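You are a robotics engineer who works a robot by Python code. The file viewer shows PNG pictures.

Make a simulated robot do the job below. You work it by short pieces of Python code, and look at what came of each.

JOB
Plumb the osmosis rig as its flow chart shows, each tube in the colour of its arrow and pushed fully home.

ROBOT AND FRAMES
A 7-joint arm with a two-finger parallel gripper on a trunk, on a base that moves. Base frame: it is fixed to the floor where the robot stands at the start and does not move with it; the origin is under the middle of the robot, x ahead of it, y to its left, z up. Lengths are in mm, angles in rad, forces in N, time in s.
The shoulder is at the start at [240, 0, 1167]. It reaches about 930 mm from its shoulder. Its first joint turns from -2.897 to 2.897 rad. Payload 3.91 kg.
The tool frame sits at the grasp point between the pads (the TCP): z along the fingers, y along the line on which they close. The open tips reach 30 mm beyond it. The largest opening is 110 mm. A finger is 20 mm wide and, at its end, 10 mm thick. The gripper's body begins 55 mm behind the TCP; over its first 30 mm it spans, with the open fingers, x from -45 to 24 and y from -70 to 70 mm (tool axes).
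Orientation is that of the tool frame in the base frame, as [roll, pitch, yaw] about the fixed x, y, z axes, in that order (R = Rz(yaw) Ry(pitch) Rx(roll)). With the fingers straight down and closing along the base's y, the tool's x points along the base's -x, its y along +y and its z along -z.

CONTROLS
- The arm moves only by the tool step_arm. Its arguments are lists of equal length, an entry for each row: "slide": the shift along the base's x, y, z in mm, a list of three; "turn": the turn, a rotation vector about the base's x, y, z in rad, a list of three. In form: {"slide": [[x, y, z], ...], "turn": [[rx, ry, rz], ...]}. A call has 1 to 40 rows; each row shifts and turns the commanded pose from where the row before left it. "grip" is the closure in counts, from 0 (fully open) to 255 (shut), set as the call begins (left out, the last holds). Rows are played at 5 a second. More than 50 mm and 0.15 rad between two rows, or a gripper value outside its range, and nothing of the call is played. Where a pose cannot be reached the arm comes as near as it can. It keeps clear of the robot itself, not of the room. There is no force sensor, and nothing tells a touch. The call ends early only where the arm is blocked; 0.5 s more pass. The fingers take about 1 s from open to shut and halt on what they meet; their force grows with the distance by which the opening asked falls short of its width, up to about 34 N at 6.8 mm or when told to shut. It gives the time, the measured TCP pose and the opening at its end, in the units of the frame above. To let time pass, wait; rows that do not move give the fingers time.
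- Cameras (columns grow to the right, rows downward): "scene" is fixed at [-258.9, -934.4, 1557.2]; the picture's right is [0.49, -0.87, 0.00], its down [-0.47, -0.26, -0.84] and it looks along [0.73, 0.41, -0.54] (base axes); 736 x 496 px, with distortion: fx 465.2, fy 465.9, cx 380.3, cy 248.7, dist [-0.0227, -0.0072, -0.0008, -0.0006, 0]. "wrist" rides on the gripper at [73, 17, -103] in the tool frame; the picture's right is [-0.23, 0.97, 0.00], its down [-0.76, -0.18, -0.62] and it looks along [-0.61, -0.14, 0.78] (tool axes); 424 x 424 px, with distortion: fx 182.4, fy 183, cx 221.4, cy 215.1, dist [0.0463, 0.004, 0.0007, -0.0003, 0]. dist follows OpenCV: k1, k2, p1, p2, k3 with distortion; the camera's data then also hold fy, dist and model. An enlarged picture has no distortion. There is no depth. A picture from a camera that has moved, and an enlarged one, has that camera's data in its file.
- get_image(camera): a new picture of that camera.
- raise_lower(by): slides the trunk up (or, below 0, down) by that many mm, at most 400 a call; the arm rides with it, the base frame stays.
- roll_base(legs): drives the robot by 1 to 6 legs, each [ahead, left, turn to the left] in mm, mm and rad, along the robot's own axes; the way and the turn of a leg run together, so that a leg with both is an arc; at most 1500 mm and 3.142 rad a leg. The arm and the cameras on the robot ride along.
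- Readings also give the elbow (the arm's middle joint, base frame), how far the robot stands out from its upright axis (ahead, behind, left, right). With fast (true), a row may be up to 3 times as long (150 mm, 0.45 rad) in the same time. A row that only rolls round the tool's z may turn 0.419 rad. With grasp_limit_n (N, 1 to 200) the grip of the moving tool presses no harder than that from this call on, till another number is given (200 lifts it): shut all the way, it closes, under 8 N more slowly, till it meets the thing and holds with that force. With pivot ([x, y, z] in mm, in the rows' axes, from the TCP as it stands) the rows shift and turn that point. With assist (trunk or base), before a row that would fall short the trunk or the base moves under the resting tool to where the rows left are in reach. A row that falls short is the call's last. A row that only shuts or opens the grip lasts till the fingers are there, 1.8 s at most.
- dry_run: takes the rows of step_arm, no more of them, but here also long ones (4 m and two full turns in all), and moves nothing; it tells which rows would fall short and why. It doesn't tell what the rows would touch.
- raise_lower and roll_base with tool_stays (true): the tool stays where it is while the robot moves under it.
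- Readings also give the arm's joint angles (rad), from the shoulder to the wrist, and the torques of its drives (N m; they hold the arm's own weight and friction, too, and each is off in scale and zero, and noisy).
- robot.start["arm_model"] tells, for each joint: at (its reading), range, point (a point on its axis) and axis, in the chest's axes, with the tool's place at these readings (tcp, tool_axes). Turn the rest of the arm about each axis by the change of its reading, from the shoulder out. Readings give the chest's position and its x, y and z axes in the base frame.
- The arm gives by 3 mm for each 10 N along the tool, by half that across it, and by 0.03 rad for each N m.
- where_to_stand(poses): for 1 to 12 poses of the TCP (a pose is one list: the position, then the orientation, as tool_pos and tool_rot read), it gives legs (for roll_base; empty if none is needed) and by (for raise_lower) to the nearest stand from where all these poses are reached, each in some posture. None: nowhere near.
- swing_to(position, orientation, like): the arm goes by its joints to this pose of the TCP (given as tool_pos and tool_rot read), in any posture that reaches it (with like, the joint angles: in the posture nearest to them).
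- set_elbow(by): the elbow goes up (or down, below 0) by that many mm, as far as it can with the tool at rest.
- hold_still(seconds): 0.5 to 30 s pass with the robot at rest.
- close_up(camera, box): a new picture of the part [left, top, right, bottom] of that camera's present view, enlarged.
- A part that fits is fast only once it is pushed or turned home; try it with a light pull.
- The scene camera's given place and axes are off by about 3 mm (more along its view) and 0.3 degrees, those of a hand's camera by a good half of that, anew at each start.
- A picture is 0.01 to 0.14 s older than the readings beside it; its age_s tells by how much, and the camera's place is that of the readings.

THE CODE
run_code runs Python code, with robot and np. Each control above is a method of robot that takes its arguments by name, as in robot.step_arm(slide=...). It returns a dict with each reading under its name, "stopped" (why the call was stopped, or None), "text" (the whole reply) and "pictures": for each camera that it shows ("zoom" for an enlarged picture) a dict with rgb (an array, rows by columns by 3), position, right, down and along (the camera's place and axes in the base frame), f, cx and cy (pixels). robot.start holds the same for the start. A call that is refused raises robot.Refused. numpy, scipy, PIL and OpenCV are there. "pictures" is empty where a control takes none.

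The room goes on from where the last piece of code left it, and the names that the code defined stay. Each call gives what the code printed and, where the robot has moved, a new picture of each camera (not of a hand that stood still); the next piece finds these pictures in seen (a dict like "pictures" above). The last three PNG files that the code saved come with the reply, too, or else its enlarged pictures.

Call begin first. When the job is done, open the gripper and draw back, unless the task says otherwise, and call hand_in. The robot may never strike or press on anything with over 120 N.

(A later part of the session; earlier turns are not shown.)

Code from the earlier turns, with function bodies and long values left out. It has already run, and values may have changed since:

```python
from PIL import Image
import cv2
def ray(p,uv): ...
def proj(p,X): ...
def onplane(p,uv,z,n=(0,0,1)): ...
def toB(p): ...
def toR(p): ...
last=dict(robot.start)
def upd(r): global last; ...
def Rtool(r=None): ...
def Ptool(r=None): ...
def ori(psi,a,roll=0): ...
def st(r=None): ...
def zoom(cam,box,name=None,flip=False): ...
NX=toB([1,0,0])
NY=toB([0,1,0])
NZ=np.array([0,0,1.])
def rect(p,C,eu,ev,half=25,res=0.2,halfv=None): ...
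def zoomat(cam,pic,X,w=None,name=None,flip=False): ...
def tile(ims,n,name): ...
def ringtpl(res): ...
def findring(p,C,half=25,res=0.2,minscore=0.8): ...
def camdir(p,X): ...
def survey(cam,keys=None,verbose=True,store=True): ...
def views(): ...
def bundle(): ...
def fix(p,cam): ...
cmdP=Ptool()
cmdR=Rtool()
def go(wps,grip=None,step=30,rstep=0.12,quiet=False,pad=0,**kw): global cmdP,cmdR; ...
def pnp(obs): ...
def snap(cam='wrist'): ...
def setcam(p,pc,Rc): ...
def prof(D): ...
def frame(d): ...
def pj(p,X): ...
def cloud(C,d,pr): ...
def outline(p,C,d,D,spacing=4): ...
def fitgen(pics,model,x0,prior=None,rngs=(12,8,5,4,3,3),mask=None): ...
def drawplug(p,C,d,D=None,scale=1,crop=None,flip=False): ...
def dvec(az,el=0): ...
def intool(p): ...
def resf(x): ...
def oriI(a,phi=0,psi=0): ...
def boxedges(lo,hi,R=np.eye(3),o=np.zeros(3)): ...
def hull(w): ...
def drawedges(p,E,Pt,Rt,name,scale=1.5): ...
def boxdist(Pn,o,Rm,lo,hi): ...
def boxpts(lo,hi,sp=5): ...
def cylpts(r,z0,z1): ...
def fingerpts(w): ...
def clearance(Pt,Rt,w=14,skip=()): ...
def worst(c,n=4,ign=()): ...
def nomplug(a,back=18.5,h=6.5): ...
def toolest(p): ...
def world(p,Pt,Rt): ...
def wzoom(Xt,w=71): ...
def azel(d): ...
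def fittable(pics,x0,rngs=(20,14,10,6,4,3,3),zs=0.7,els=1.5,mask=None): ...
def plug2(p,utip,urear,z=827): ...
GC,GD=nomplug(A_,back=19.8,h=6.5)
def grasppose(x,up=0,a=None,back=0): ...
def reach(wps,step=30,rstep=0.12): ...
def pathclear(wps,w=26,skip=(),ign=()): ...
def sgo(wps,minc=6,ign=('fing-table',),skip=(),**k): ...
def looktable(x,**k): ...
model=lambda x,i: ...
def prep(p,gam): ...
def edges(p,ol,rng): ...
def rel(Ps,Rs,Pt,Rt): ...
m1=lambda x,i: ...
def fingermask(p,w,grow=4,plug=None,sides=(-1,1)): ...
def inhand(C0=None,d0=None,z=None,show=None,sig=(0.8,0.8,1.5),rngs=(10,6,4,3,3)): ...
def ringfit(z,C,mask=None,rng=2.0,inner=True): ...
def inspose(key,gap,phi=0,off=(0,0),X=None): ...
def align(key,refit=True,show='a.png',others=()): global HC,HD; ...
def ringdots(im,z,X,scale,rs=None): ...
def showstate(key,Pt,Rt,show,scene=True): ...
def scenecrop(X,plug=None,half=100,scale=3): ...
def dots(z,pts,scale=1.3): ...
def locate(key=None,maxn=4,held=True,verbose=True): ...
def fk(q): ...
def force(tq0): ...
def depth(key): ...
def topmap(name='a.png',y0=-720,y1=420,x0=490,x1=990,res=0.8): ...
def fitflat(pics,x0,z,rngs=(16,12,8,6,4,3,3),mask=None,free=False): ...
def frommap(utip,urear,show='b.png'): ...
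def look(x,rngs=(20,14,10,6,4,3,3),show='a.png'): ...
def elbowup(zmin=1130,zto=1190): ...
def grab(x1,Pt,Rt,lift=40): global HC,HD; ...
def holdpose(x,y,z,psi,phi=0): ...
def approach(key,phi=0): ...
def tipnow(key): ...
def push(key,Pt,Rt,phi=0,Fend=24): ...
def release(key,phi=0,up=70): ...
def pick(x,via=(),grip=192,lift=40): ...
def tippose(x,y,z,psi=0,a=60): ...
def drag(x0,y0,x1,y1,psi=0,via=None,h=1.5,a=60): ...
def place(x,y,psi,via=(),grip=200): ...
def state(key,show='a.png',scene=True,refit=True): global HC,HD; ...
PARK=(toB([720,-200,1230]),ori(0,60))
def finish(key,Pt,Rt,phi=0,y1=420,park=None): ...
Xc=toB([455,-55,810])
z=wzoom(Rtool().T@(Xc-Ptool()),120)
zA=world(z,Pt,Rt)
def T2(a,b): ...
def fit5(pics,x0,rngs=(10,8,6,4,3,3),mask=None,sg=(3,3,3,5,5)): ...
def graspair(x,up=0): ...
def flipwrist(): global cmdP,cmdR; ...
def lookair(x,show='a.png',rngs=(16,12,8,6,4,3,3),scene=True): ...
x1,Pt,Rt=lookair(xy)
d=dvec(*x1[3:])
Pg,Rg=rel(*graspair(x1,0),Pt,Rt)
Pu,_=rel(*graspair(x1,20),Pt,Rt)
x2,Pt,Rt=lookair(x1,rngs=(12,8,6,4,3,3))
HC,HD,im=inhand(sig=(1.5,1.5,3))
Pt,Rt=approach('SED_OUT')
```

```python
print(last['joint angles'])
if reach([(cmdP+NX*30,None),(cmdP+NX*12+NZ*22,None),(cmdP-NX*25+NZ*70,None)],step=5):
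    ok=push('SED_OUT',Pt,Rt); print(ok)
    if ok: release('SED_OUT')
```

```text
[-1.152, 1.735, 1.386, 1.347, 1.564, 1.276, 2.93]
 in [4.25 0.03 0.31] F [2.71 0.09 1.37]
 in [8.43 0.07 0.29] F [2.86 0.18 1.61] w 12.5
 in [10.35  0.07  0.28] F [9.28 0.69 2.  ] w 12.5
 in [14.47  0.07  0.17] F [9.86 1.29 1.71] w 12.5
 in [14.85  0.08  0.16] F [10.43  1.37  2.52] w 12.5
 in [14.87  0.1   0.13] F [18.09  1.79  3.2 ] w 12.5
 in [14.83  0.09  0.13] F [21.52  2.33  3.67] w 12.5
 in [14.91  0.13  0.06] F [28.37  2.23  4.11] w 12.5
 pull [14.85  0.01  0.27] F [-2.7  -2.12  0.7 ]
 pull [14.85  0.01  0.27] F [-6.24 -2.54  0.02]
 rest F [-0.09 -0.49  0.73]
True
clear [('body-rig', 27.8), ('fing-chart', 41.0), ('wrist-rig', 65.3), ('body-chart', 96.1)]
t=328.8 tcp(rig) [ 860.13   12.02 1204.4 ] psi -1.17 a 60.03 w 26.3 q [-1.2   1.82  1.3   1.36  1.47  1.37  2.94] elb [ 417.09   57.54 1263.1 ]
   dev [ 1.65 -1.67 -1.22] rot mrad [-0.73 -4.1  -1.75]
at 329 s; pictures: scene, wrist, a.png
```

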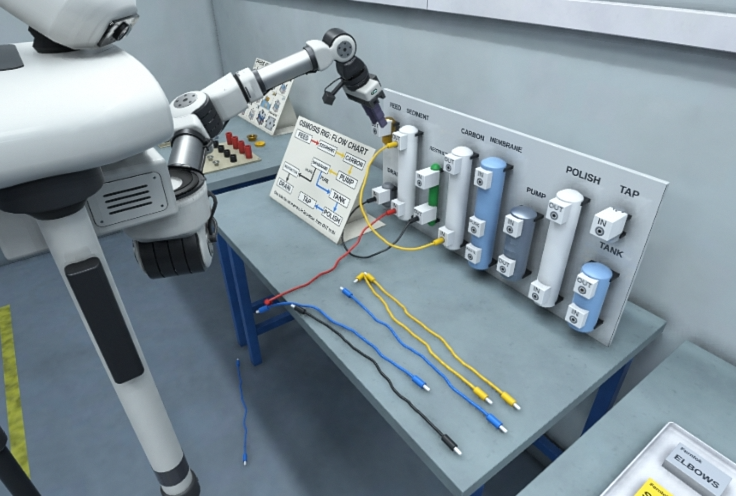

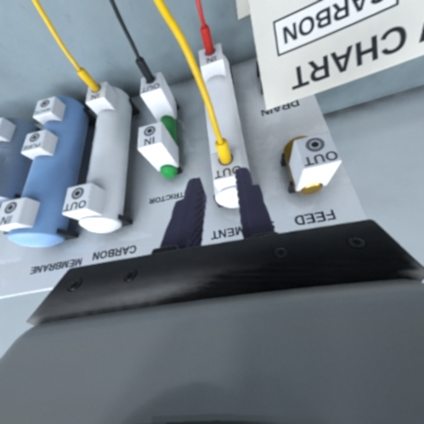

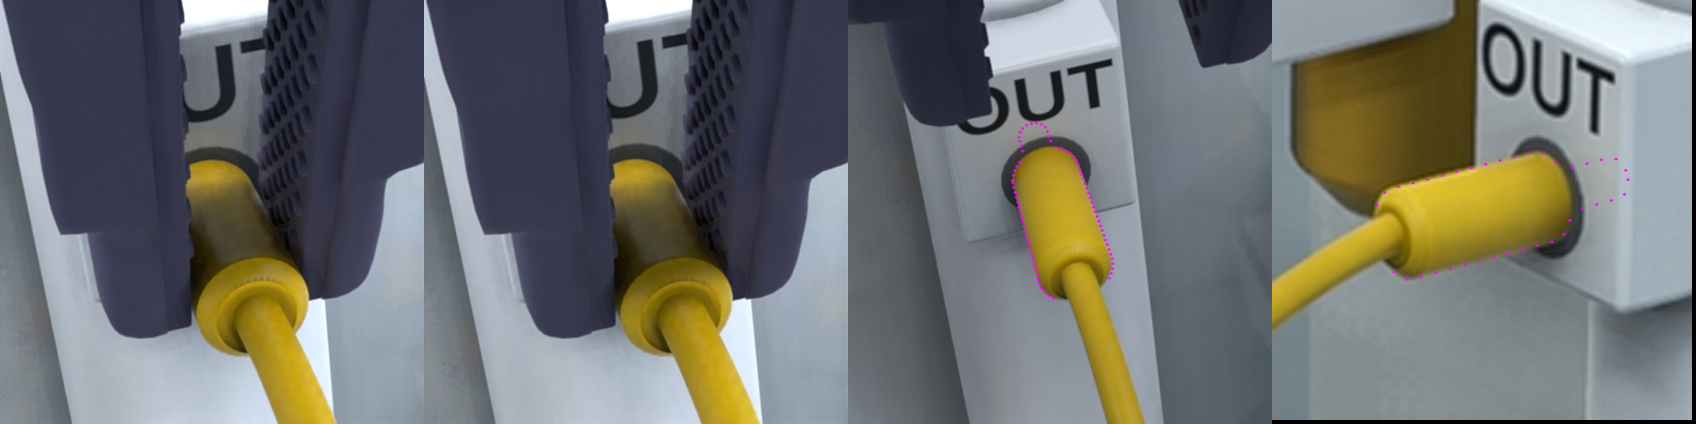

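```python
sgo([(toB([740,0,1220]),ori(30,60)),(toB([620,-60,1100]),ori(80,65)),(toB([500,-90,960]),ori(95,75))],step=35,pad=1,grip=100)
Xc=toB([478,-45,805])
z=wzoom(Rtool().T@(Xc-Ptool()),100); Pt,Rt=toolest(z); zA=world(z,Pt,Rt)
Image.fromarray(cv2.resize(zA['rgb'],None,fx=2,fy=2,interpolation=cv2.INTER_CUBIC)).save('a.png')
z1=fix(zoom('scene',[225,255,348,338],'b.png'),'scene')
```

```text
clear [('fing-rig', 60.1), ('fing-plugs', 68.2), ('fing-chart', 96.4), ('body-rig', 106.1)]
would fall short: row 20 (row 20: joint 4 at its end (1 is at the shoulder); short by 9.0 mm and 0.017 rad; the last pose is in reach with the trunk moved by -50.0 mm; with assist the robot looks for a place from which the rows are in reach)
Traceback (most recent call last):
  File "code70", line 2, in <module>
    sgo([(toB([740,0,1220]),ori(30,60)),(toB([620,-60,1100]),ori(80,65)),(toB([500,-90,960]),ori(95,75))],step=35,pad=1,grip=100)
    ~~~^^^^^^^^^^^^^^^^^^^^^^^^^^^^^^^^^^^^^^^^^^^^^^^^^^^^^^^^^^^^^^^^^^^^^^^^^^^^^^^^^^^^^^^^^^^^^^^^^^^^^^^^^^^^^^^^^^^^^^^^^^
  File "code26", line 44, in sgo
    if not reach(wps): raise RuntimeError('reach')
                       ^^^^^^^^^^^^^^^^^^^^^^^^^^^
RuntimeError: reach
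at 329 s; pictures: scene, wrist
```

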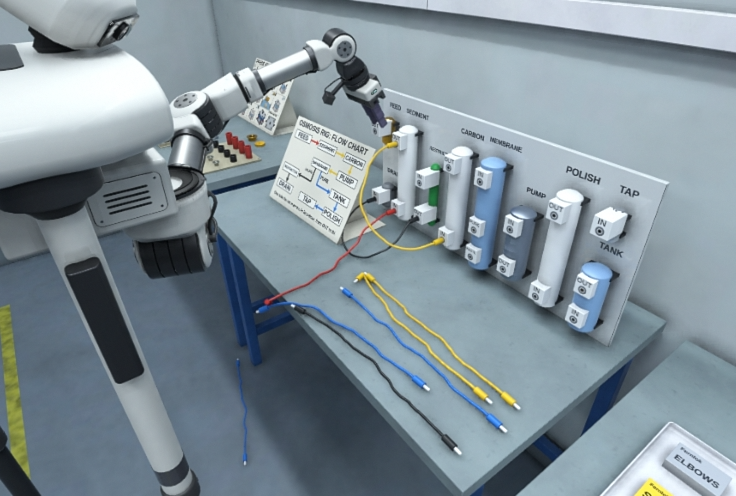

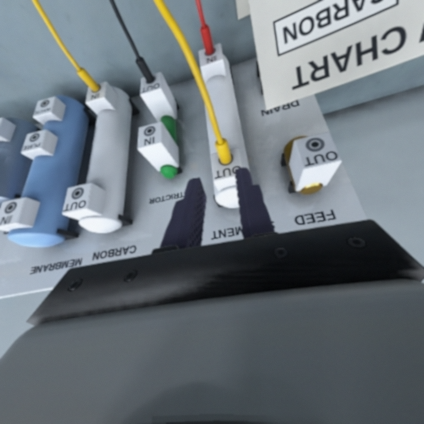

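```python
sgo([(toB([740,0,1220]),ori(30,60)),(toB([620,10,1100]),ori(110,70)),(toB([520,20,1020]),ori(190,75)),(toB([480,10,940]),ori(265,70))],step=35,pad=1,grip=60)
Xc=toB([478,-45,805])
z=wzoom(Rtool().T@(Xc-Ptool()),100); Pt,Rt=toolest(z); zA=world(z,Pt,Rt)
Image.fromarray(cv2.resize(zA['rgb'],None,fx=2,fy=2,interpolation=cv2.INTER_CUBIC)).save('a.png')
z1=fix(zoom('scene',[225,255,348,338],'b.png'),'scene')
```

```text
clear [('fing-rig', 60.0), ('fing-plugs', 71.9), ('fing-chart', 95.5), ('body-rig', 106.1)]
t=337.4 tcp(rig) [479.53   9.4  938.9 ] psi -94.98 a 69.72 w 84.0 q [-2.01  1.78  1.78  2.15  1.14  1.29 -1.49] elb [ 138.15   81.35 1231.6 ]
   dev [-0.47 -0.6  -1.1 ] rot mrad [-5.13 -1.99  0.36]
at 337 s; pictures: scene, wrist, a.png, b.png
```

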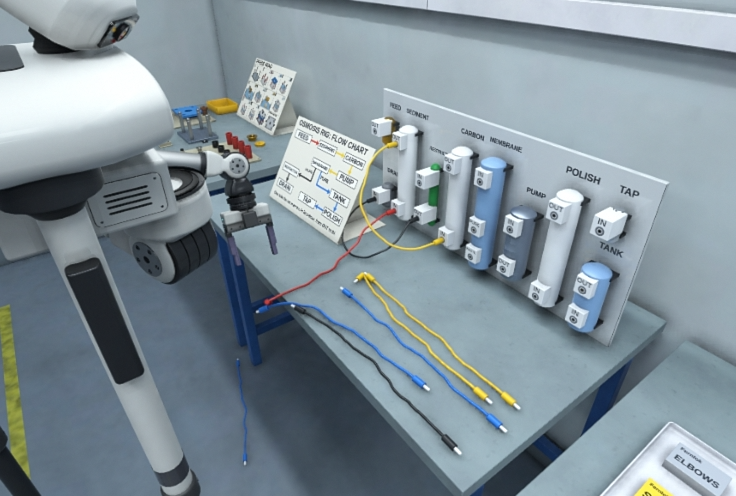

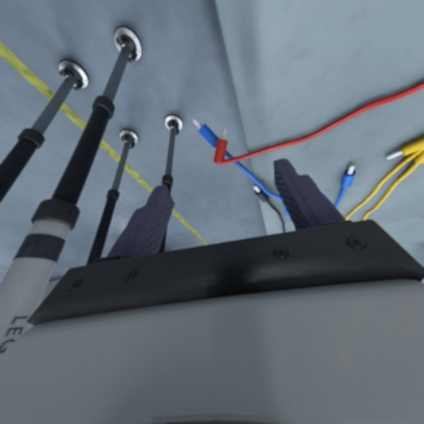

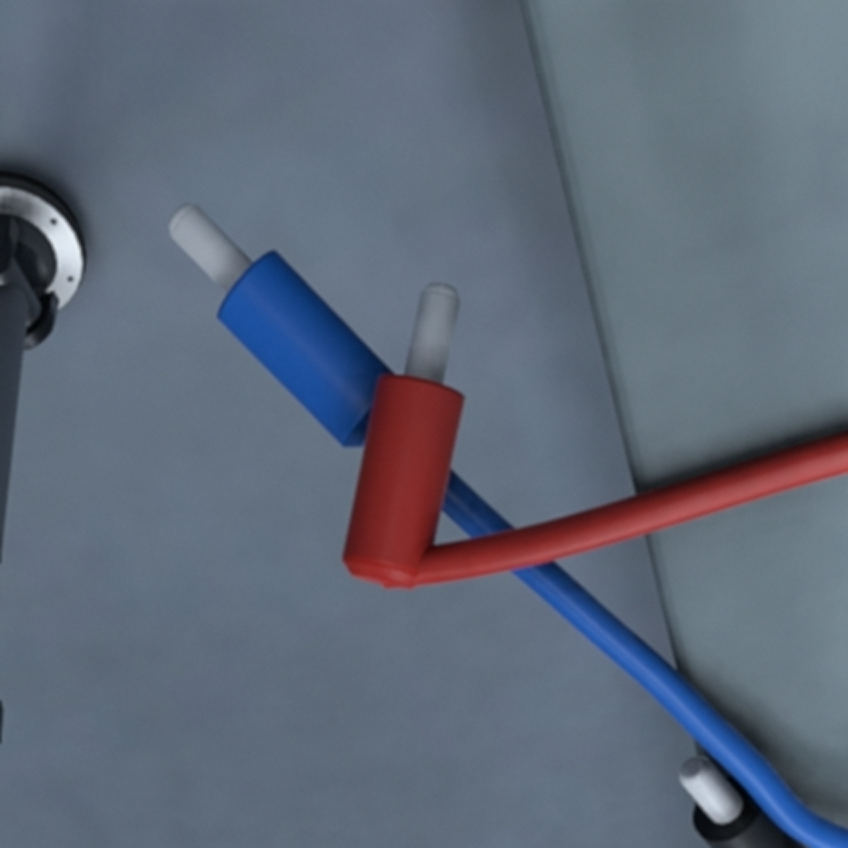

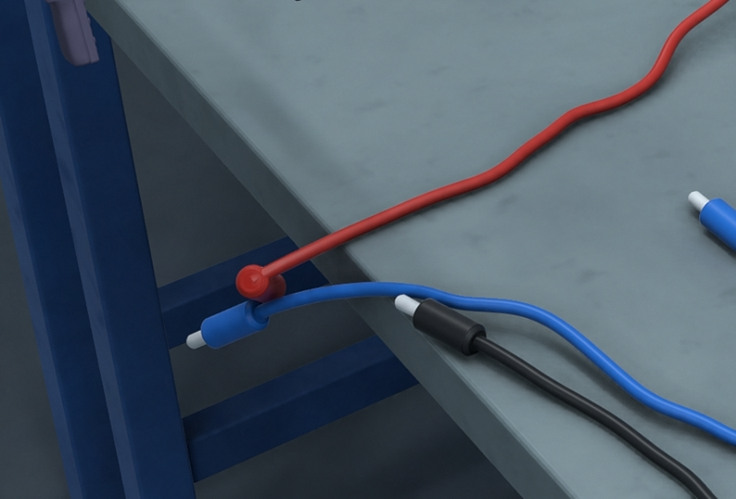

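```python
Xr,e=T2((385,572),(252,281)); print(Xr,e)
o,dd=ray(zA,(np.array((441,287))+.5)/2-.5)
for s in np.arange(200,300,0.5):
    X=toR(o+dd*s)
    if abs(np.linalg.norm(X-Xr)-45)<0.3: print(X,proj(z1,toB(X)),azel(toB(X-Xr)))
for u,v in [((636,508),(318,247)),((800,462),(405,212))]: print('tube',toR(onplane(zA,(np.array(u)+.5)/2-.5,823.2)))
```

```text
[464.62 -60.14 818.71] [0.4 0.4]
[486.62 -21.4  810.72] [263.06 230.83] (np.float64(60.40901248933133), np.float64(-10.167655636034205))
[486.58 -21.68 810.3 ] [263.37 231.93] (np.float64(60.27946074909029), np.float64(-10.746492658548409))
[486.54 -21.95 809.88] [263.68 233.03] (np.float64(60.148392483338036), np.float64(-11.32980055053782))
[486.5  -22.22 809.47] [263.99 234.13] (np.float64(60.01578230291643), np.float64(-11.917499739679915))
[484.08 -38.65 784.48] [282.55 300.09] (np.float64(47.84000874554277), np.float64(-49.73275993704067))
[484.04 -38.92 784.06] [282.86 301.19] (np.float64(47.533477032949705), np.float64(-50.29818826923821))
[484.   -39.2  783.65] [283.17 302.29] (np.float64(47.22202198733251), np.float64(-50.85844710621163))
tube [505.5  -58.42 823.2 ]
tube [530.24 -58.98 823.2 ]
at 337 s; pictures: none, as the robot has not moved
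```

```python
sgo([(toB([520,0,980]),ori(215,75)),tippose(499,-59,880,180,75),tippose(499,-59,838,180,75)],pad=1,grip=216); elbowup()
z=wzoom([0,0,38],80); Pt,Rt=toolest(z); z=world(z,Pt,Rt)
im=cv2.resize(z['rgb'],None,fx=1.4,fy=1.4)
for X in ([480,-59.4,821],[490,-59,822],[500,-58.6,822.8],[520,-58.7,823.2]):
    u=(proj(z,toB(X))+.5)*1.4-.5; cv2.circle(im,(int(u[0]),int(u[1])),2,(0,255,0),-1)
tile([im[::-1,::-1],scenecrop(toB([490,-59,825]))],2,'a.png')
```

```text
clear [('body-table', 96.5), ('cam-table', 114.1), ('wrist-table', 132.4), ('cam-chart', 211.7)]
t=341.0 tcp(rig) [497.82 -61.32 869.5 ] psi 179.80 a 74.82 w 17.3 q [-1.66  1.69  1.92  2.29  1.56  1.45 -0.59] elb [ 258.73  109.21 1190.3 ]
   dev [ 0.72 -2.32 -0.07] rot mrad [ 1.54  3.2  -3.41]
at 341 s; pictures: scene, wrist, a.png
```

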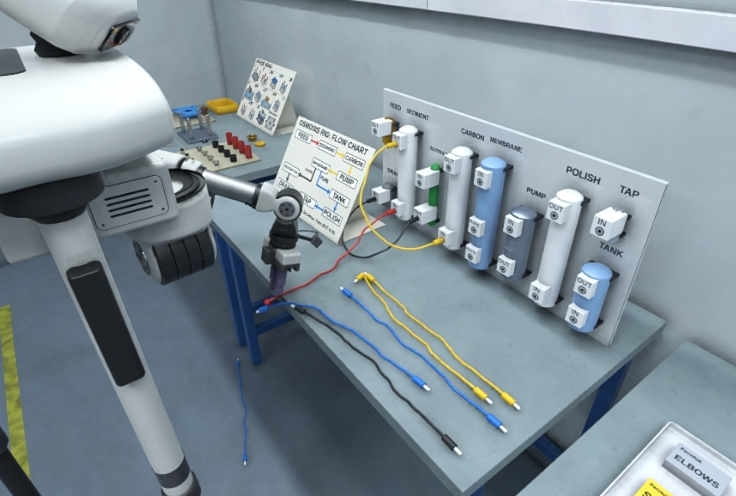

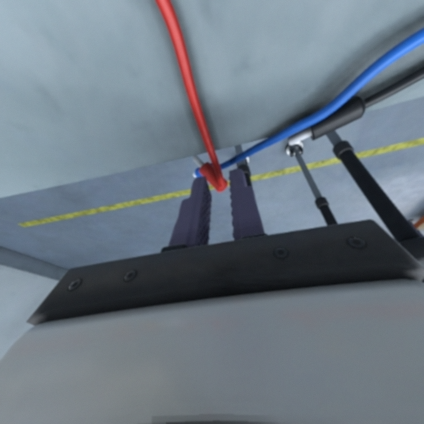

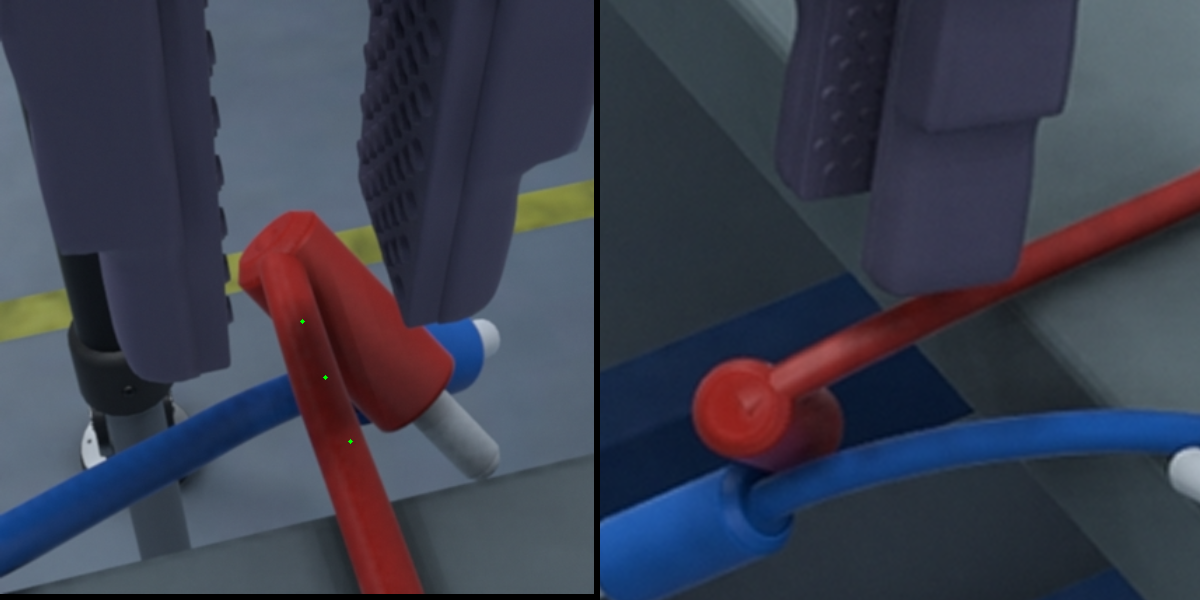

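```python
go([rel(*tippose(499,-59,817,180,75),Pt,Rt)],step=5,pad=1,quiet=True)
go([(cmdP,None)],grip=255,pad=3,quiet=True,grasp_limit_n=15); print(last['gripper_width'])
go([(cmdP+toB([0,4,25]),None),(cmdP+toB([3,12,70]),None)],step=6,pad=3)
z=wzoom([-5,0,40],90)
tile([cv2.resize(z['rgb'][::-1,::-1],None,fx=1.4,fy=1.4),scenecrop(toB([490,-59,850]),half=200,scale=1.5)],2,'a.png')
```

```text
5.4
t=347.8 tcp(rig) [499.69 -46.19 916.9 ] psi 179.81 a 75.10 w 5.4 q [-1.71  1.77  1.8   2.29  1.44  1.49 -0.52] elb [ 241.41  103.13 1222.9 ]
   dev [-0.34 -1.28 -1.69] rot mrad [-1.17  2.59 -6.73]
at 348 s; pictures: scene, wrist, a.png
```

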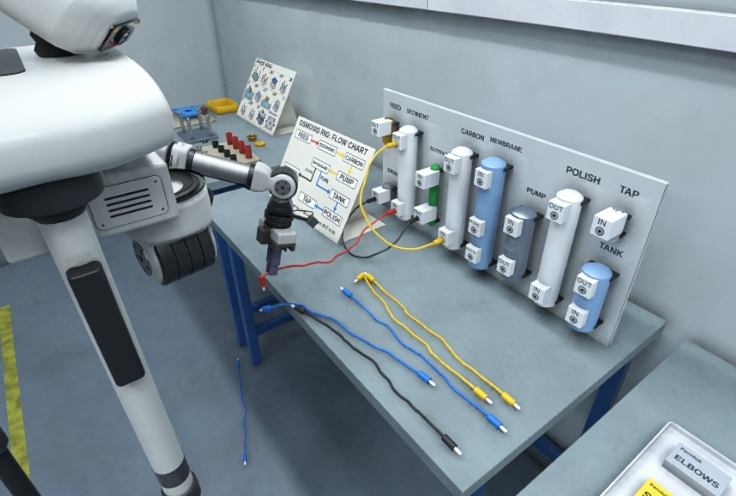

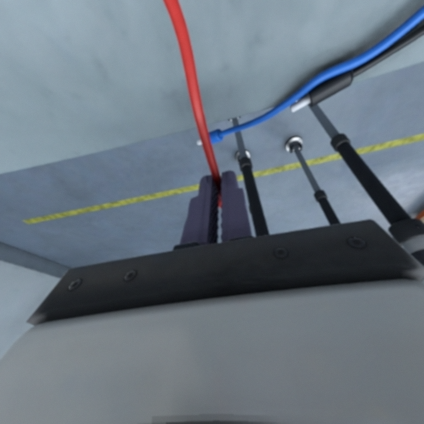

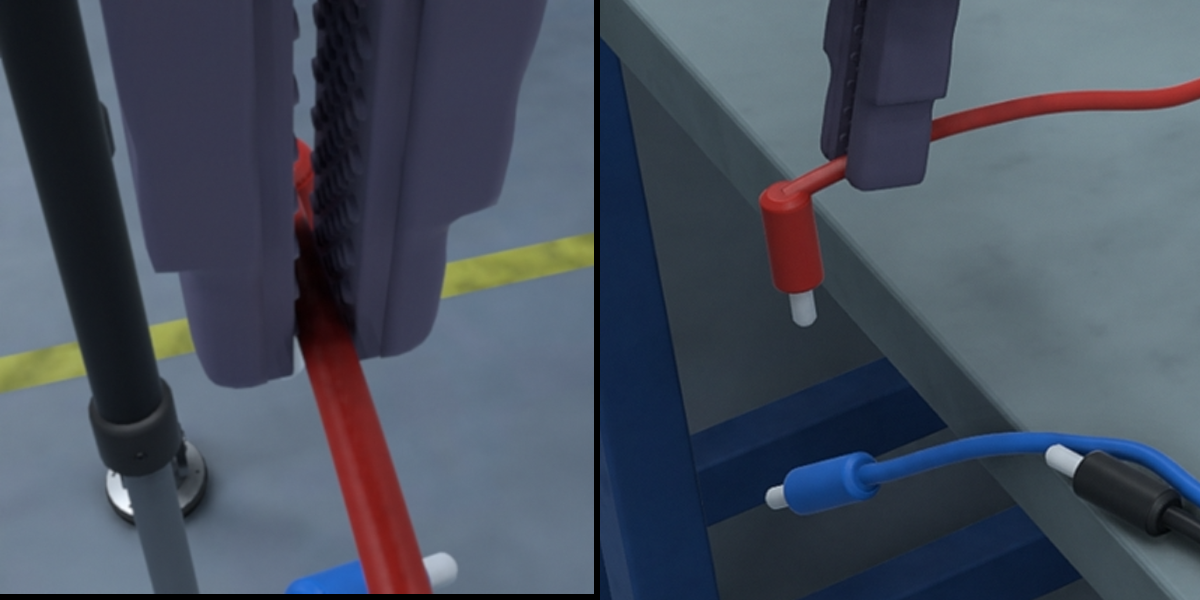

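```python
u=np.array([np.cos(np.radians(105)),np.sin(np.radians(105))]); p0=np.array([607,215.])
def lay(back,z): p=p0-u*back; return tippose(p[0],p[1],z,105,75)
sgo([tippose(530,20,905,165,75),tippose(575,120,905,130,75),lay(0,885)],step=15,pad=4)
ims=[scenecrop(toB([600,230,840]),half=110,scale=2.5)]
Pt,Rt=toolest(wzoom(GC)); dP=cmdP-Pt; dR=cmdR@Rt.T; f=lambda p:(p[0]+dP,dR@p[1])
go([f(lay(0,866)),f(lay(14,860)),f(lay(32,852)),f(lay(45,840)),f(lay(55,828)),f(lay(60,822.5))],step=4,pad=2)
z=wzoom([-10,0,35],90); ims+=[scenecrop(toB([600,200,830]),half=110,scale=2.5),cv2.resize(z['rgb'][::-1,::-1],None,fx=1.3,fy=1.3)]
tile(ims,3,'a.png')
```

```text
clear [('body-chart', 133.7), ('body-strut', 138.2), ('fing-chart', 138.3), ('body-table', 143.5)]
t=352.9 tcp(rig) [607.86 214.77 914.1 ] psi 105.18 a 74.64 w 5.4 q [-1.61  1.73  1.85  1.6   1.68  1.35  1.3 ] elb [ 275.74  106.52 1207.6 ]
   dev [ 1.35 -2.06 -2.47] rot mrad [5.84 2.17 3.15]
t=358.4 tcp(rig) [623.   159.17 855.5 ] psi 104.73 a 75.10 w 5.4 q [-1.55  1.66  1.93  1.68  1.77  1.3   1.13] elb [ 296.65  109.16 1180.4 ]
   dev [ 1.41 -1.82 -0.61] rot mrad [ 3.46 -1.16 -1.77]
at 358 s; pictures: scene, wrist, a.png
```

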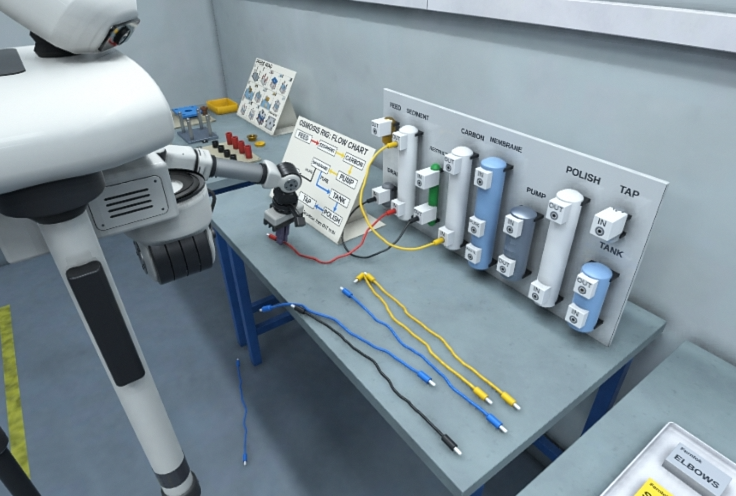

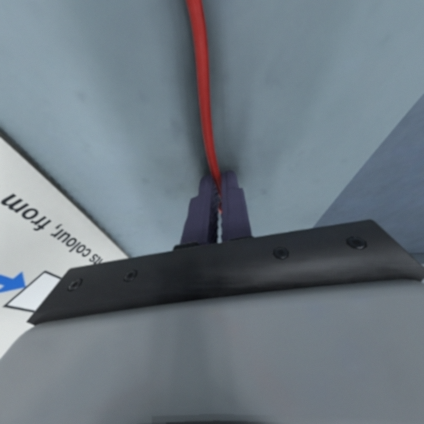

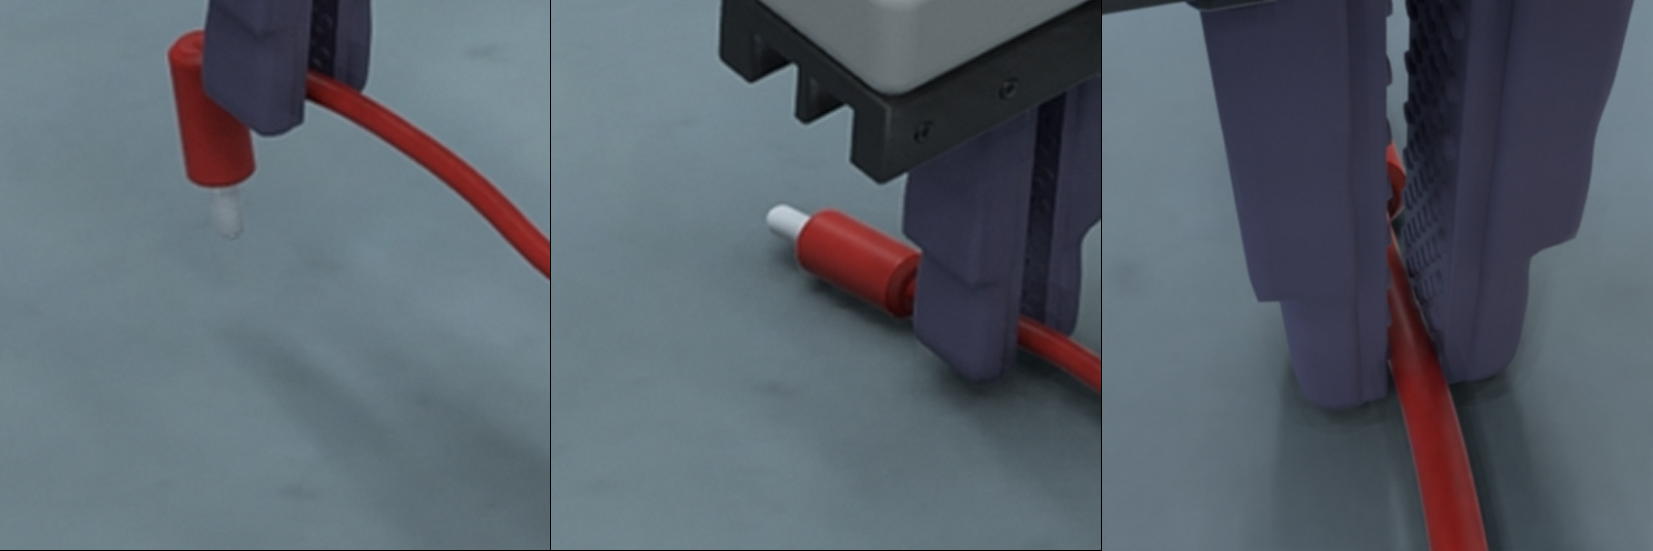

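```python
go([(cmdP,None)],grip=205,pad=2,quiet=True,grasp_limit_n=200)
go([(cmdP+NZ*30,None),(cmdP+NZ*120,None)],step=15)
sgo([(toB([620,-100,1130]),ori(50,65)),(toB([620,-420,1170]),ori(0,60))],step=40)
elbowup(1250,1290); flipwrist()
sgo([PARK],step=40)
topmap('a.png',x0=420)
```

```text
t=361.6 tcp(rig) [624.59 160.52 975.  ] psi 104.72 a 75.10 w 21.4 q [-1.6   1.83  1.77  1.73  1.59  1.43  1.2 ] elb [ 281.62   98.62 1246.4 ]
   dev [ 3.   -0.46 -1.11] rot mrad [ 3.71 -2.09 -2.02]
clear [('body-strut', 149.5), ('fing-chart', 149.9), ('body-chart', 152.5), ('fing-strut', 161.3)]
t=365.7 tcp(rig) [ 620.22 -424.9  1168.9 ] psi -0.27 a 59.52 w 21.4 q [-0.71  1.97  1.16  2.3   1.53  1.64  1.49] elb [ 526.94  -62.94 1320.3 ]
   dev [ 0.22 -4.9  -1.1 ] rot mrad [ 3.08 -8.41 -4.78]
[-0.71  1.97  1.16  2.3  -1.61 -1.64 -1.65]
t=370.8 tcp(rig) [ 619.62 -419.81 1170.3 ] psi -0.28 a 59.81 w 21.4 q [-0.71  1.94  1.14  2.31 -1.6  -1.68 -1.65] elb [ 534.42  -59.33 1308.3 ]
clear [('fing-rig', 197.3), ('body-rig', 234.6), ('fing-plugs', 253.3), ('wrist-rig', 271.2)]
t=372.7 tcp(rig) [ 719.18 -199.66 1228.  ] psi -0.39 a 59.92 w 21.4 q [-1.16  1.72  0.98  2.06 -1.56 -1.7  -0.9 ] elb [ 427.96   61.89 1240.  ]
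   dev [-0.82  0.34 -2.  ] rot mrad [-2.25 -1.39 -6.89]
at 373 s; pictures: scene, wrist, a.png
```

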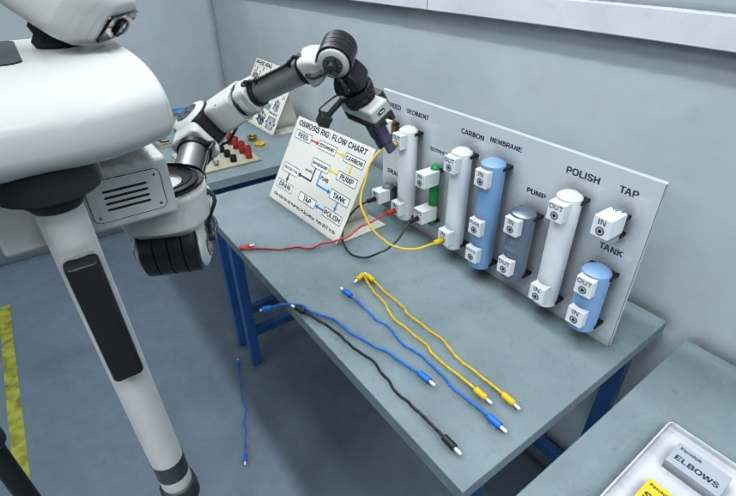

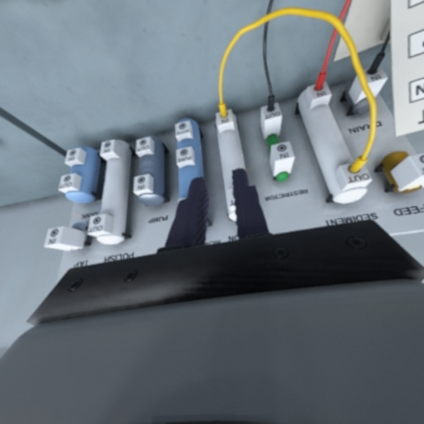

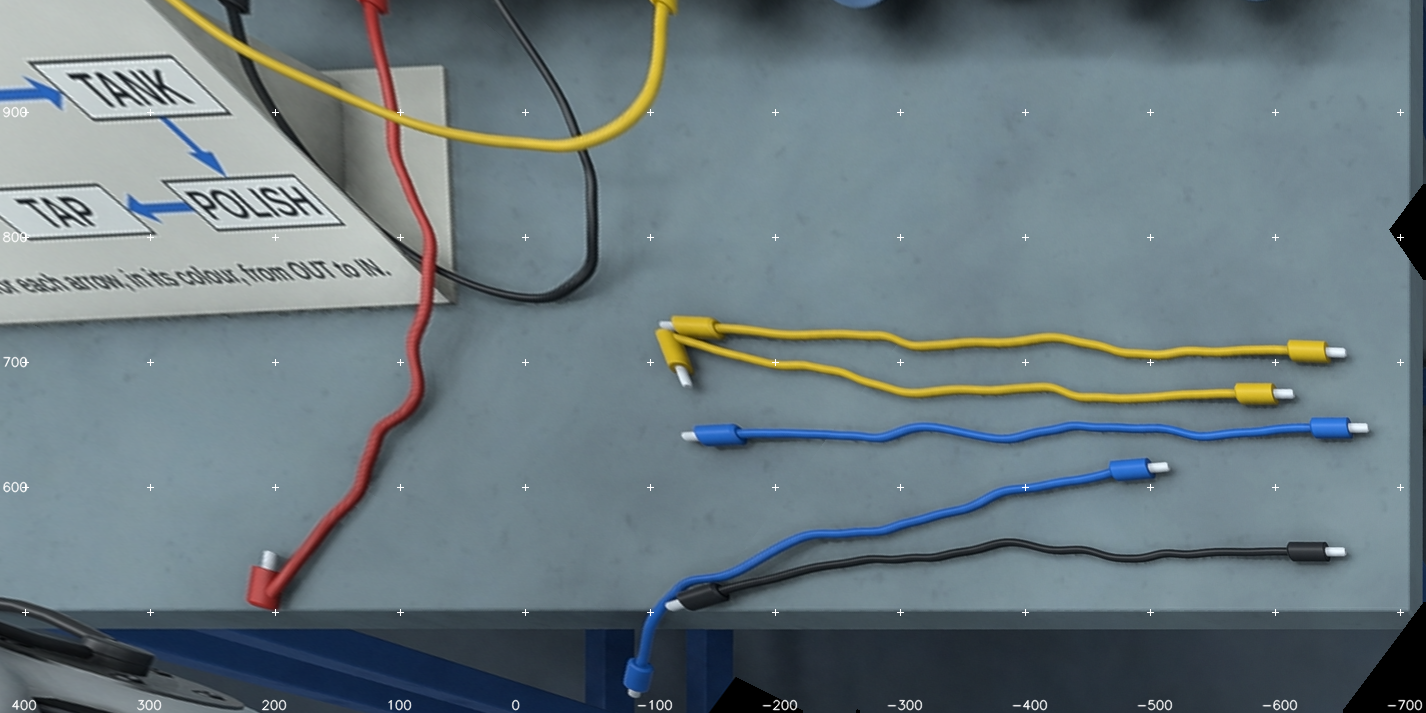

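```python
sgo([(toB([640,0,1150]),ori(70,60)),tippose(549,174,950,140,60),tippose(549,174,845,140,60)],step=35,pad=1,grip=216); elbowup()
def flatview(C,half=70,res=0.25,zpl=823.2,name='a.png',w=150):
    z=wzoom(Rtool().T@(toB([C[0],C[1],zpl])-Ptool()),w); Pt,Rt=toolest(z); z=world(z,Pt,Rt)
    im=np.ascontiguousarray(rect(z,toB([C[0],C[1],zpl]),-NY,-NX,half,res))
    for x in range(int(np.ceil((C[0]-half)/20)*20),int(C[0]+half),20):
        for y in range(int(np.ceil((C[1]-half)/20)*20),int(C[1]+half),20):
            cv2.drawMarker(im,(int((C[1]+half-y)/res),int((C[0]+half-x)/res)),(255,255,255),cv2.MARKER_CROSS,5)
        cv2.putText(im,str(x),(2,int((C[0]+half-x)/res)+4),0,0.4,(255,255,0),1,cv2.LINE_AA)
    for y in range(int(np.ceil((C[1]-half)/20)*20),int(C[1]+half),20): cv2.putText(im,str(y),(int((C[1]+half-y)/res)-12,12),0,0.4,(255,255,0),1,cv2.LINE_AA)
    tile([im,cv2.resize(z['rgb'][::-1,::-1],None,fx=1.3,fy=1.3),scenecrop(toB([C[0],C[1],zpl]),half=140,scale=2)],3,name)
    return z,Pt,Rt
z,Pt,Rt=flatview((545,180))
```

```text
clear [('cam-table', 90.9), ('body-table', 91.6), ('wrist-table', 119.0), ('cam-chart', 127.3)]
t=378.0 tcp(rig) [553.49 171.44 876.9 ] psi 139.94 a 59.80 w 16.4 q [-1.57  1.64  1.92  1.7  -1.31 -1.67 -2.59] elb [ 293.14  106.96 1177.9 ]
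   dev [-0.36  1.52  0.92] rot mrad [ 1.13  3.49 -1.07]
at 378 s; pictures: scene, wrist, a.png
```

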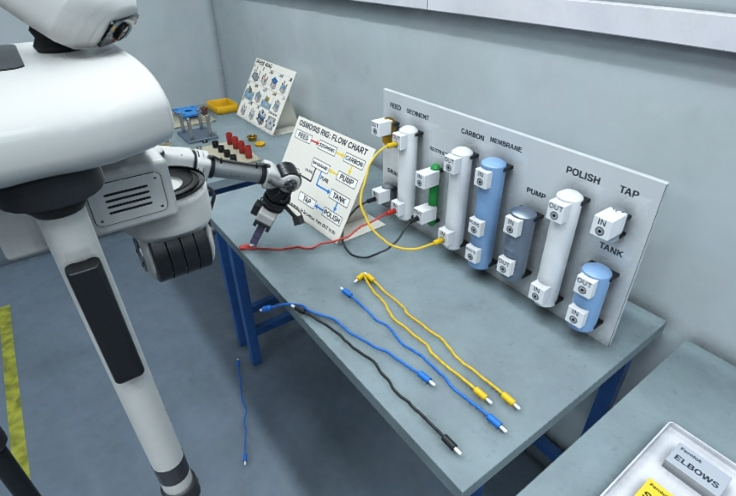

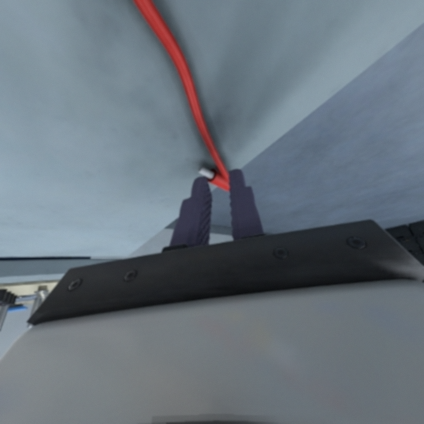

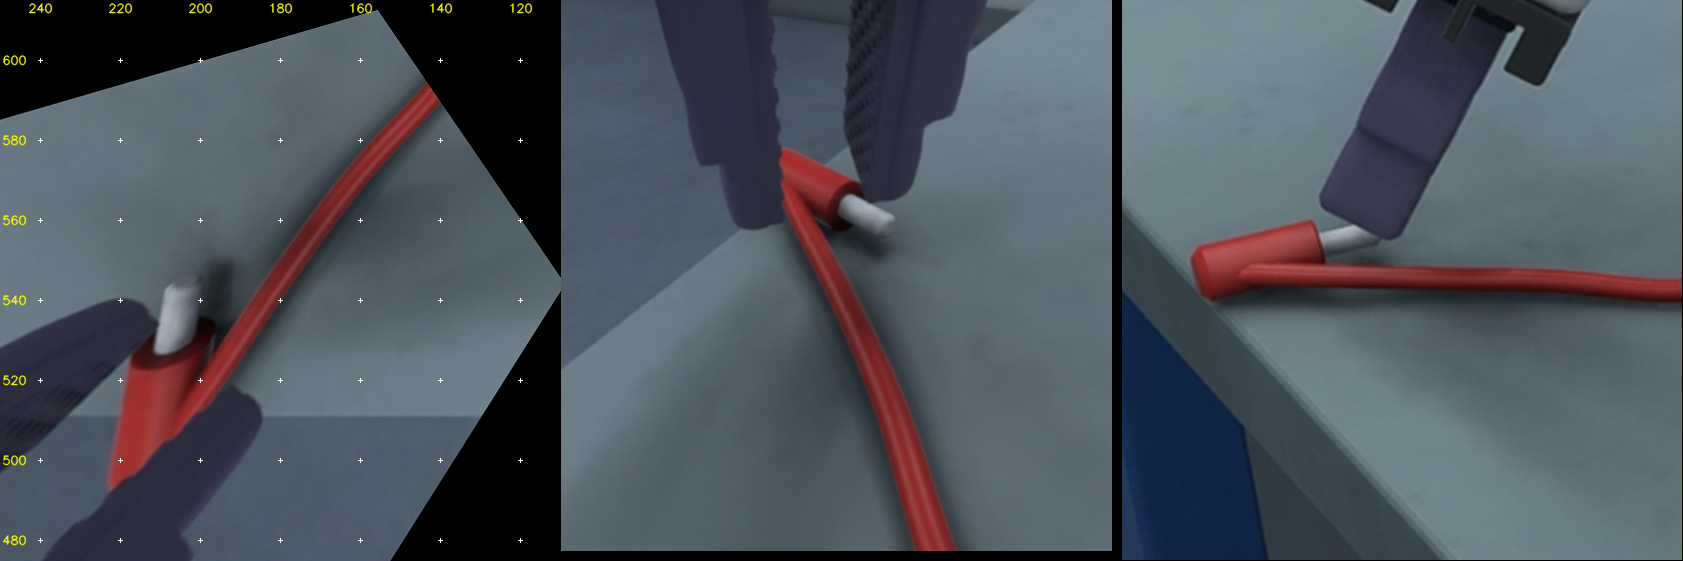

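```python
go([rel(*tippose(552,175.5,830,144,60),Pt,Rt),rel(*tippose(552,175.5,819.8,144,60),Pt,Rt)],step=5,pad=1,quiet=True)
go([(cmdP,None)],grip=255,pad=3,quiet=True,grasp_limit_n=15); print(last['gripper_width'])
go([(cmdP+toB([2,-2,30]),None),(cmdP+toB([6,0,80]),None)],step=6,pad=4)
z=wzoom([-25,0,55],120)
tile([cv2.resize(z['rgb'][::-1,::-1],None,fx=1.4,fy=1.4),scenecrop(toB([535,185,865]),half=150,scale=2)],2,'a.png')
```

```text
5.5
t=385.4 tcp(rig) [563.39 169.56 929.5 ] psi 143.74 a 60.03 w 5.5 q [-1.56  1.69  1.83  1.68 -1.4  -1.75 -2.62] elb [ 294.34  104.97 1199.  ]
   dev [-0.3   0.23 -0.19] rot mrad [-0.13  1.78 -5.55]
at 385 s; pictures: scene, wrist, a.png
```

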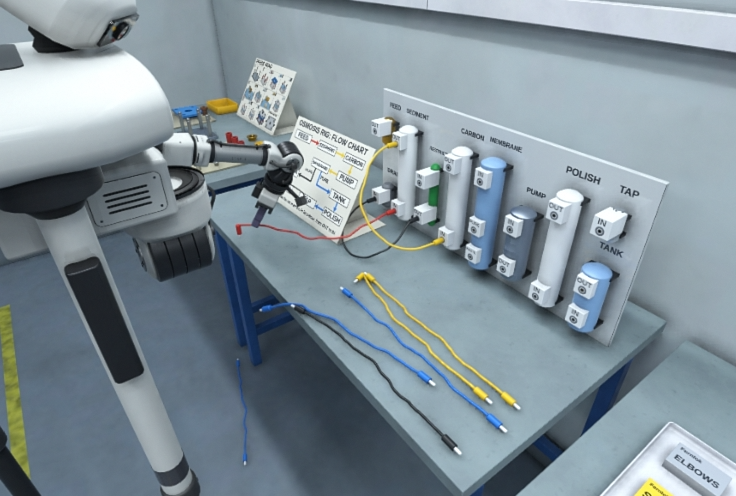

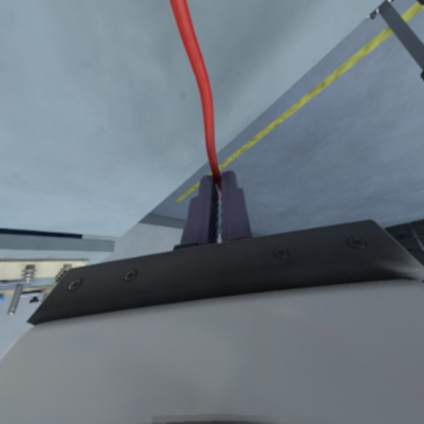

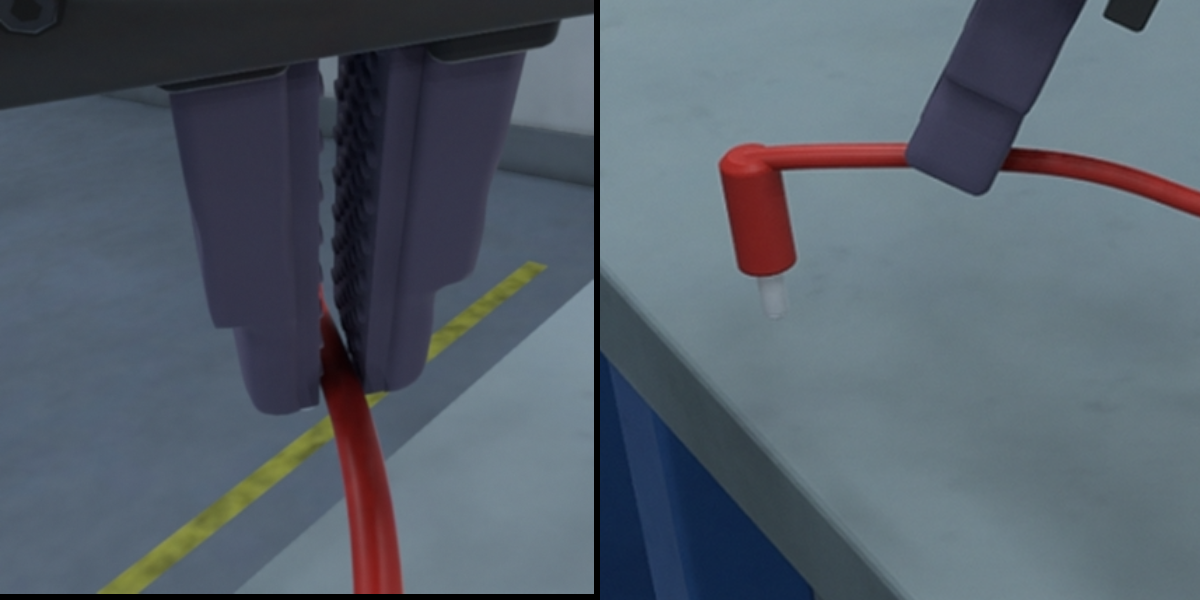

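```python
AZ=130; u=np.array([np.cos(np.radians(AZ)),np.sin(np.radians(AZ))]); p0=np.array([597,194.])
def lay(back,z): p=p0-u*back; return tippose(p[0],p[1],z,AZ,60)
sgo([lay(0,880)],step=8,pad=8)
Pt,Rt=toolest(wzoom(GC)); dP=cmdP-Pt; dR=cmdR@Rt.T; f=lambda p:(p[0]+dP,dR@p[1])
sgo([f(lay(0,863)),f(lay(14,858)),f(lay(31,850)),f(lay(43,838)),f(lay(50,827)),f(lay(53,820.3))],step=4,pad=2)
ims=[scenecrop(toB([600,190,830]),half=110,scale=2.5)]
go([(cmdP,None)],grip=230,pad=4,quiet=True); print(last['gripper_width'])
z=wzoom([-25,0,55],100); ims+=[scenecrop(toB([600,190,830]),half=110,scale=2.5),cv2.resize(z['rgb'][::-1,::-1],None,fx=1.3,fy=1.3)]
tile(ims,3,'a.png')
```

```text
clear [('cam-chart', 120.1), ('body-chart', 121.6), ('cam-table', 125.9), ('body-table', 126.6)]
t=388.3 tcp(rig) [601.7 190.  910.5] psi 130.14 a 59.86 w 5.5 q [-1.49  1.67  1.87  1.6  -1.29 -1.65 -2.4 ] elb [ 319.33  103.28 1194.2 ]
   dev [ 0.62  0.86 -0.48] rot mrad [0.95 2.6  2.46]
clear [('body-chart', 64.1), ('cam-table', 66.3), ('body-table', 66.8), ('cam-chart', 69.2)]
t=393.8 tcp(rig) [636.51 146.31 852.  ] psi 130.17 a 59.86 w 5.5 q [-1.36  1.56  1.92  1.54 -1.24 -1.64 -2.5 ] elb [ 362.38   93.8  1153.3 ]
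   dev [ 0.69 -1.43  0.88] rot mrad [1.3  5.83 5.22]
10.9
at 395 s; pictures: scene, wrist, a.png
```

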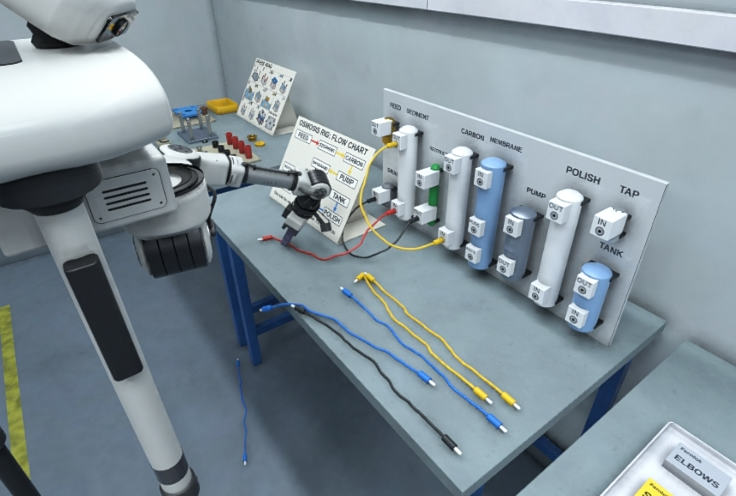

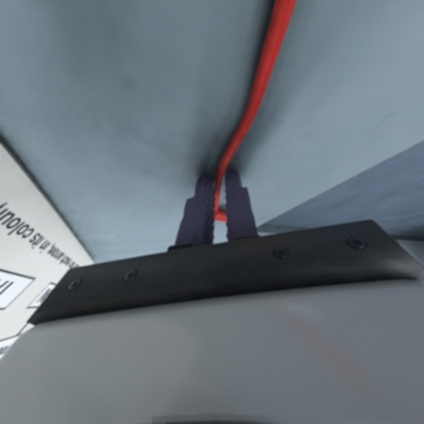

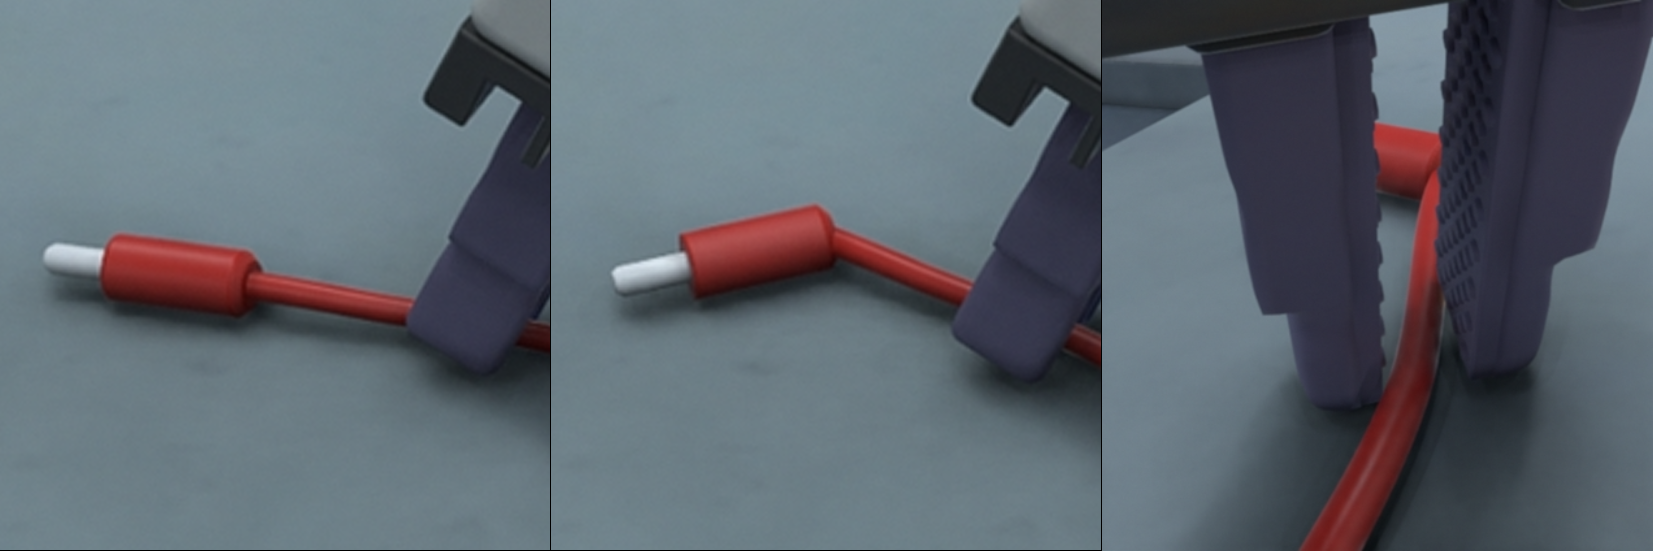

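```python
HC,HD=GC.copy(),GD.copy()
for psi in (135,150,170):
    xh=np.array([464,50,792,psi,-90.])
    Pg,Rg=graspair(xh,0); Pu,_=graspair(xh,50)
    wp=[tippose(520,80,900,psi,70),tippose(470,110,900,psi,110),(Pu+NZ*30,Rg),(Pu,Rg),(Pg,Rg)]
    print(psi,toR(Pg),toR(Pu),reach(wp))
```

```text
would fall short: row 10, 11, 12, 13, 14, 15, 16, 17, 18 (row 10: the arm would meet the robot's body; short by 11.0 mm and 0.105 rad; another posture of the arm reaches the last pose; with assist the robot looks for a place from which the rows are in reach)
135 [446.69  67.31 818.14] [411.33 102.67 818.14] False
would fall short: row 10, 11, 12, 13, 14, 15, 16, 17, 18 (row 10: the arm would meet the robot's body; short by 12.0 mm and 0.105 rad; another posture of the arm reaches the last pose; with assist the robot looks for a place from which the rows are in reach)
150 [442.8   62.24 818.14] [399.5   87.24 818.14] False
would fall short: row 6, 7, 11, 12, 13, 14, 15, 16, 17, 18, 19 (row 6: joint 6, 7 at its end (1 is at the shoulder); short by 7.0 mm and 0.035 rad; another posture of the arm reaches the last pose; with assist the robot looks for a place from which the rows are in reach)
170 [439.89  54.25 818.14] [390.65  62.93 818.14] False
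at 395 s; pictures: scene, wrist
```

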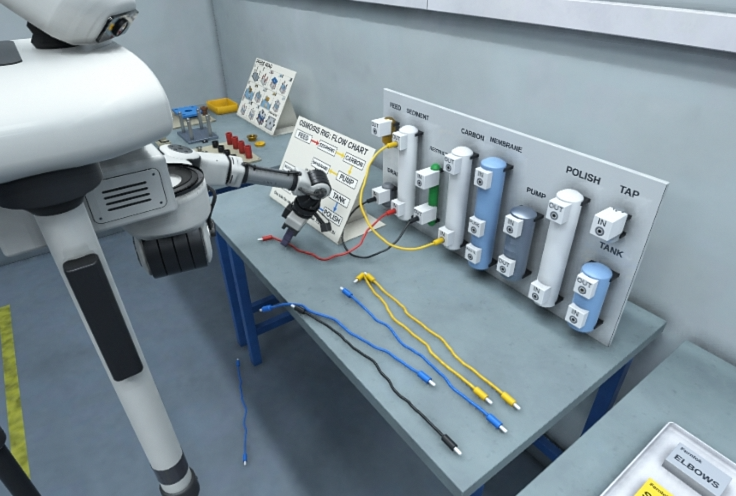

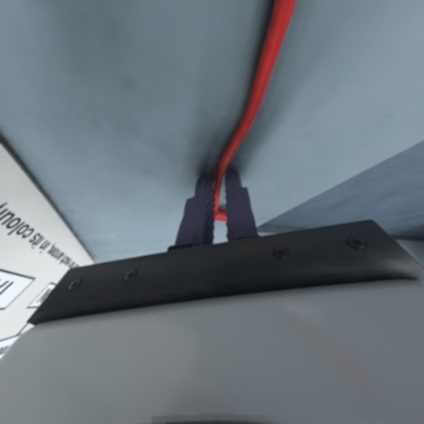

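```python
ims=[scenecrop(toB([630,150,830]),half=200,scale=1.4)]
go([(cmdP,None)],grip=170,pad=3,quiet=True); print(last['gripper_width'])
ims+=[scenecrop(toB([630,150,830]),half=200,scale=1.4)]
upd(robot.hold_still(seconds=4))
ims+=[scenecrop(toB([630,150,830]),half=200,scale=1.4)]
tile(ims,3,'a.png')
z,Pt,Rt=flatview((620,160),name='b.png')
```

```text
36.9
at 401 s; pictures: scene, wrist, a.png, b.png
```

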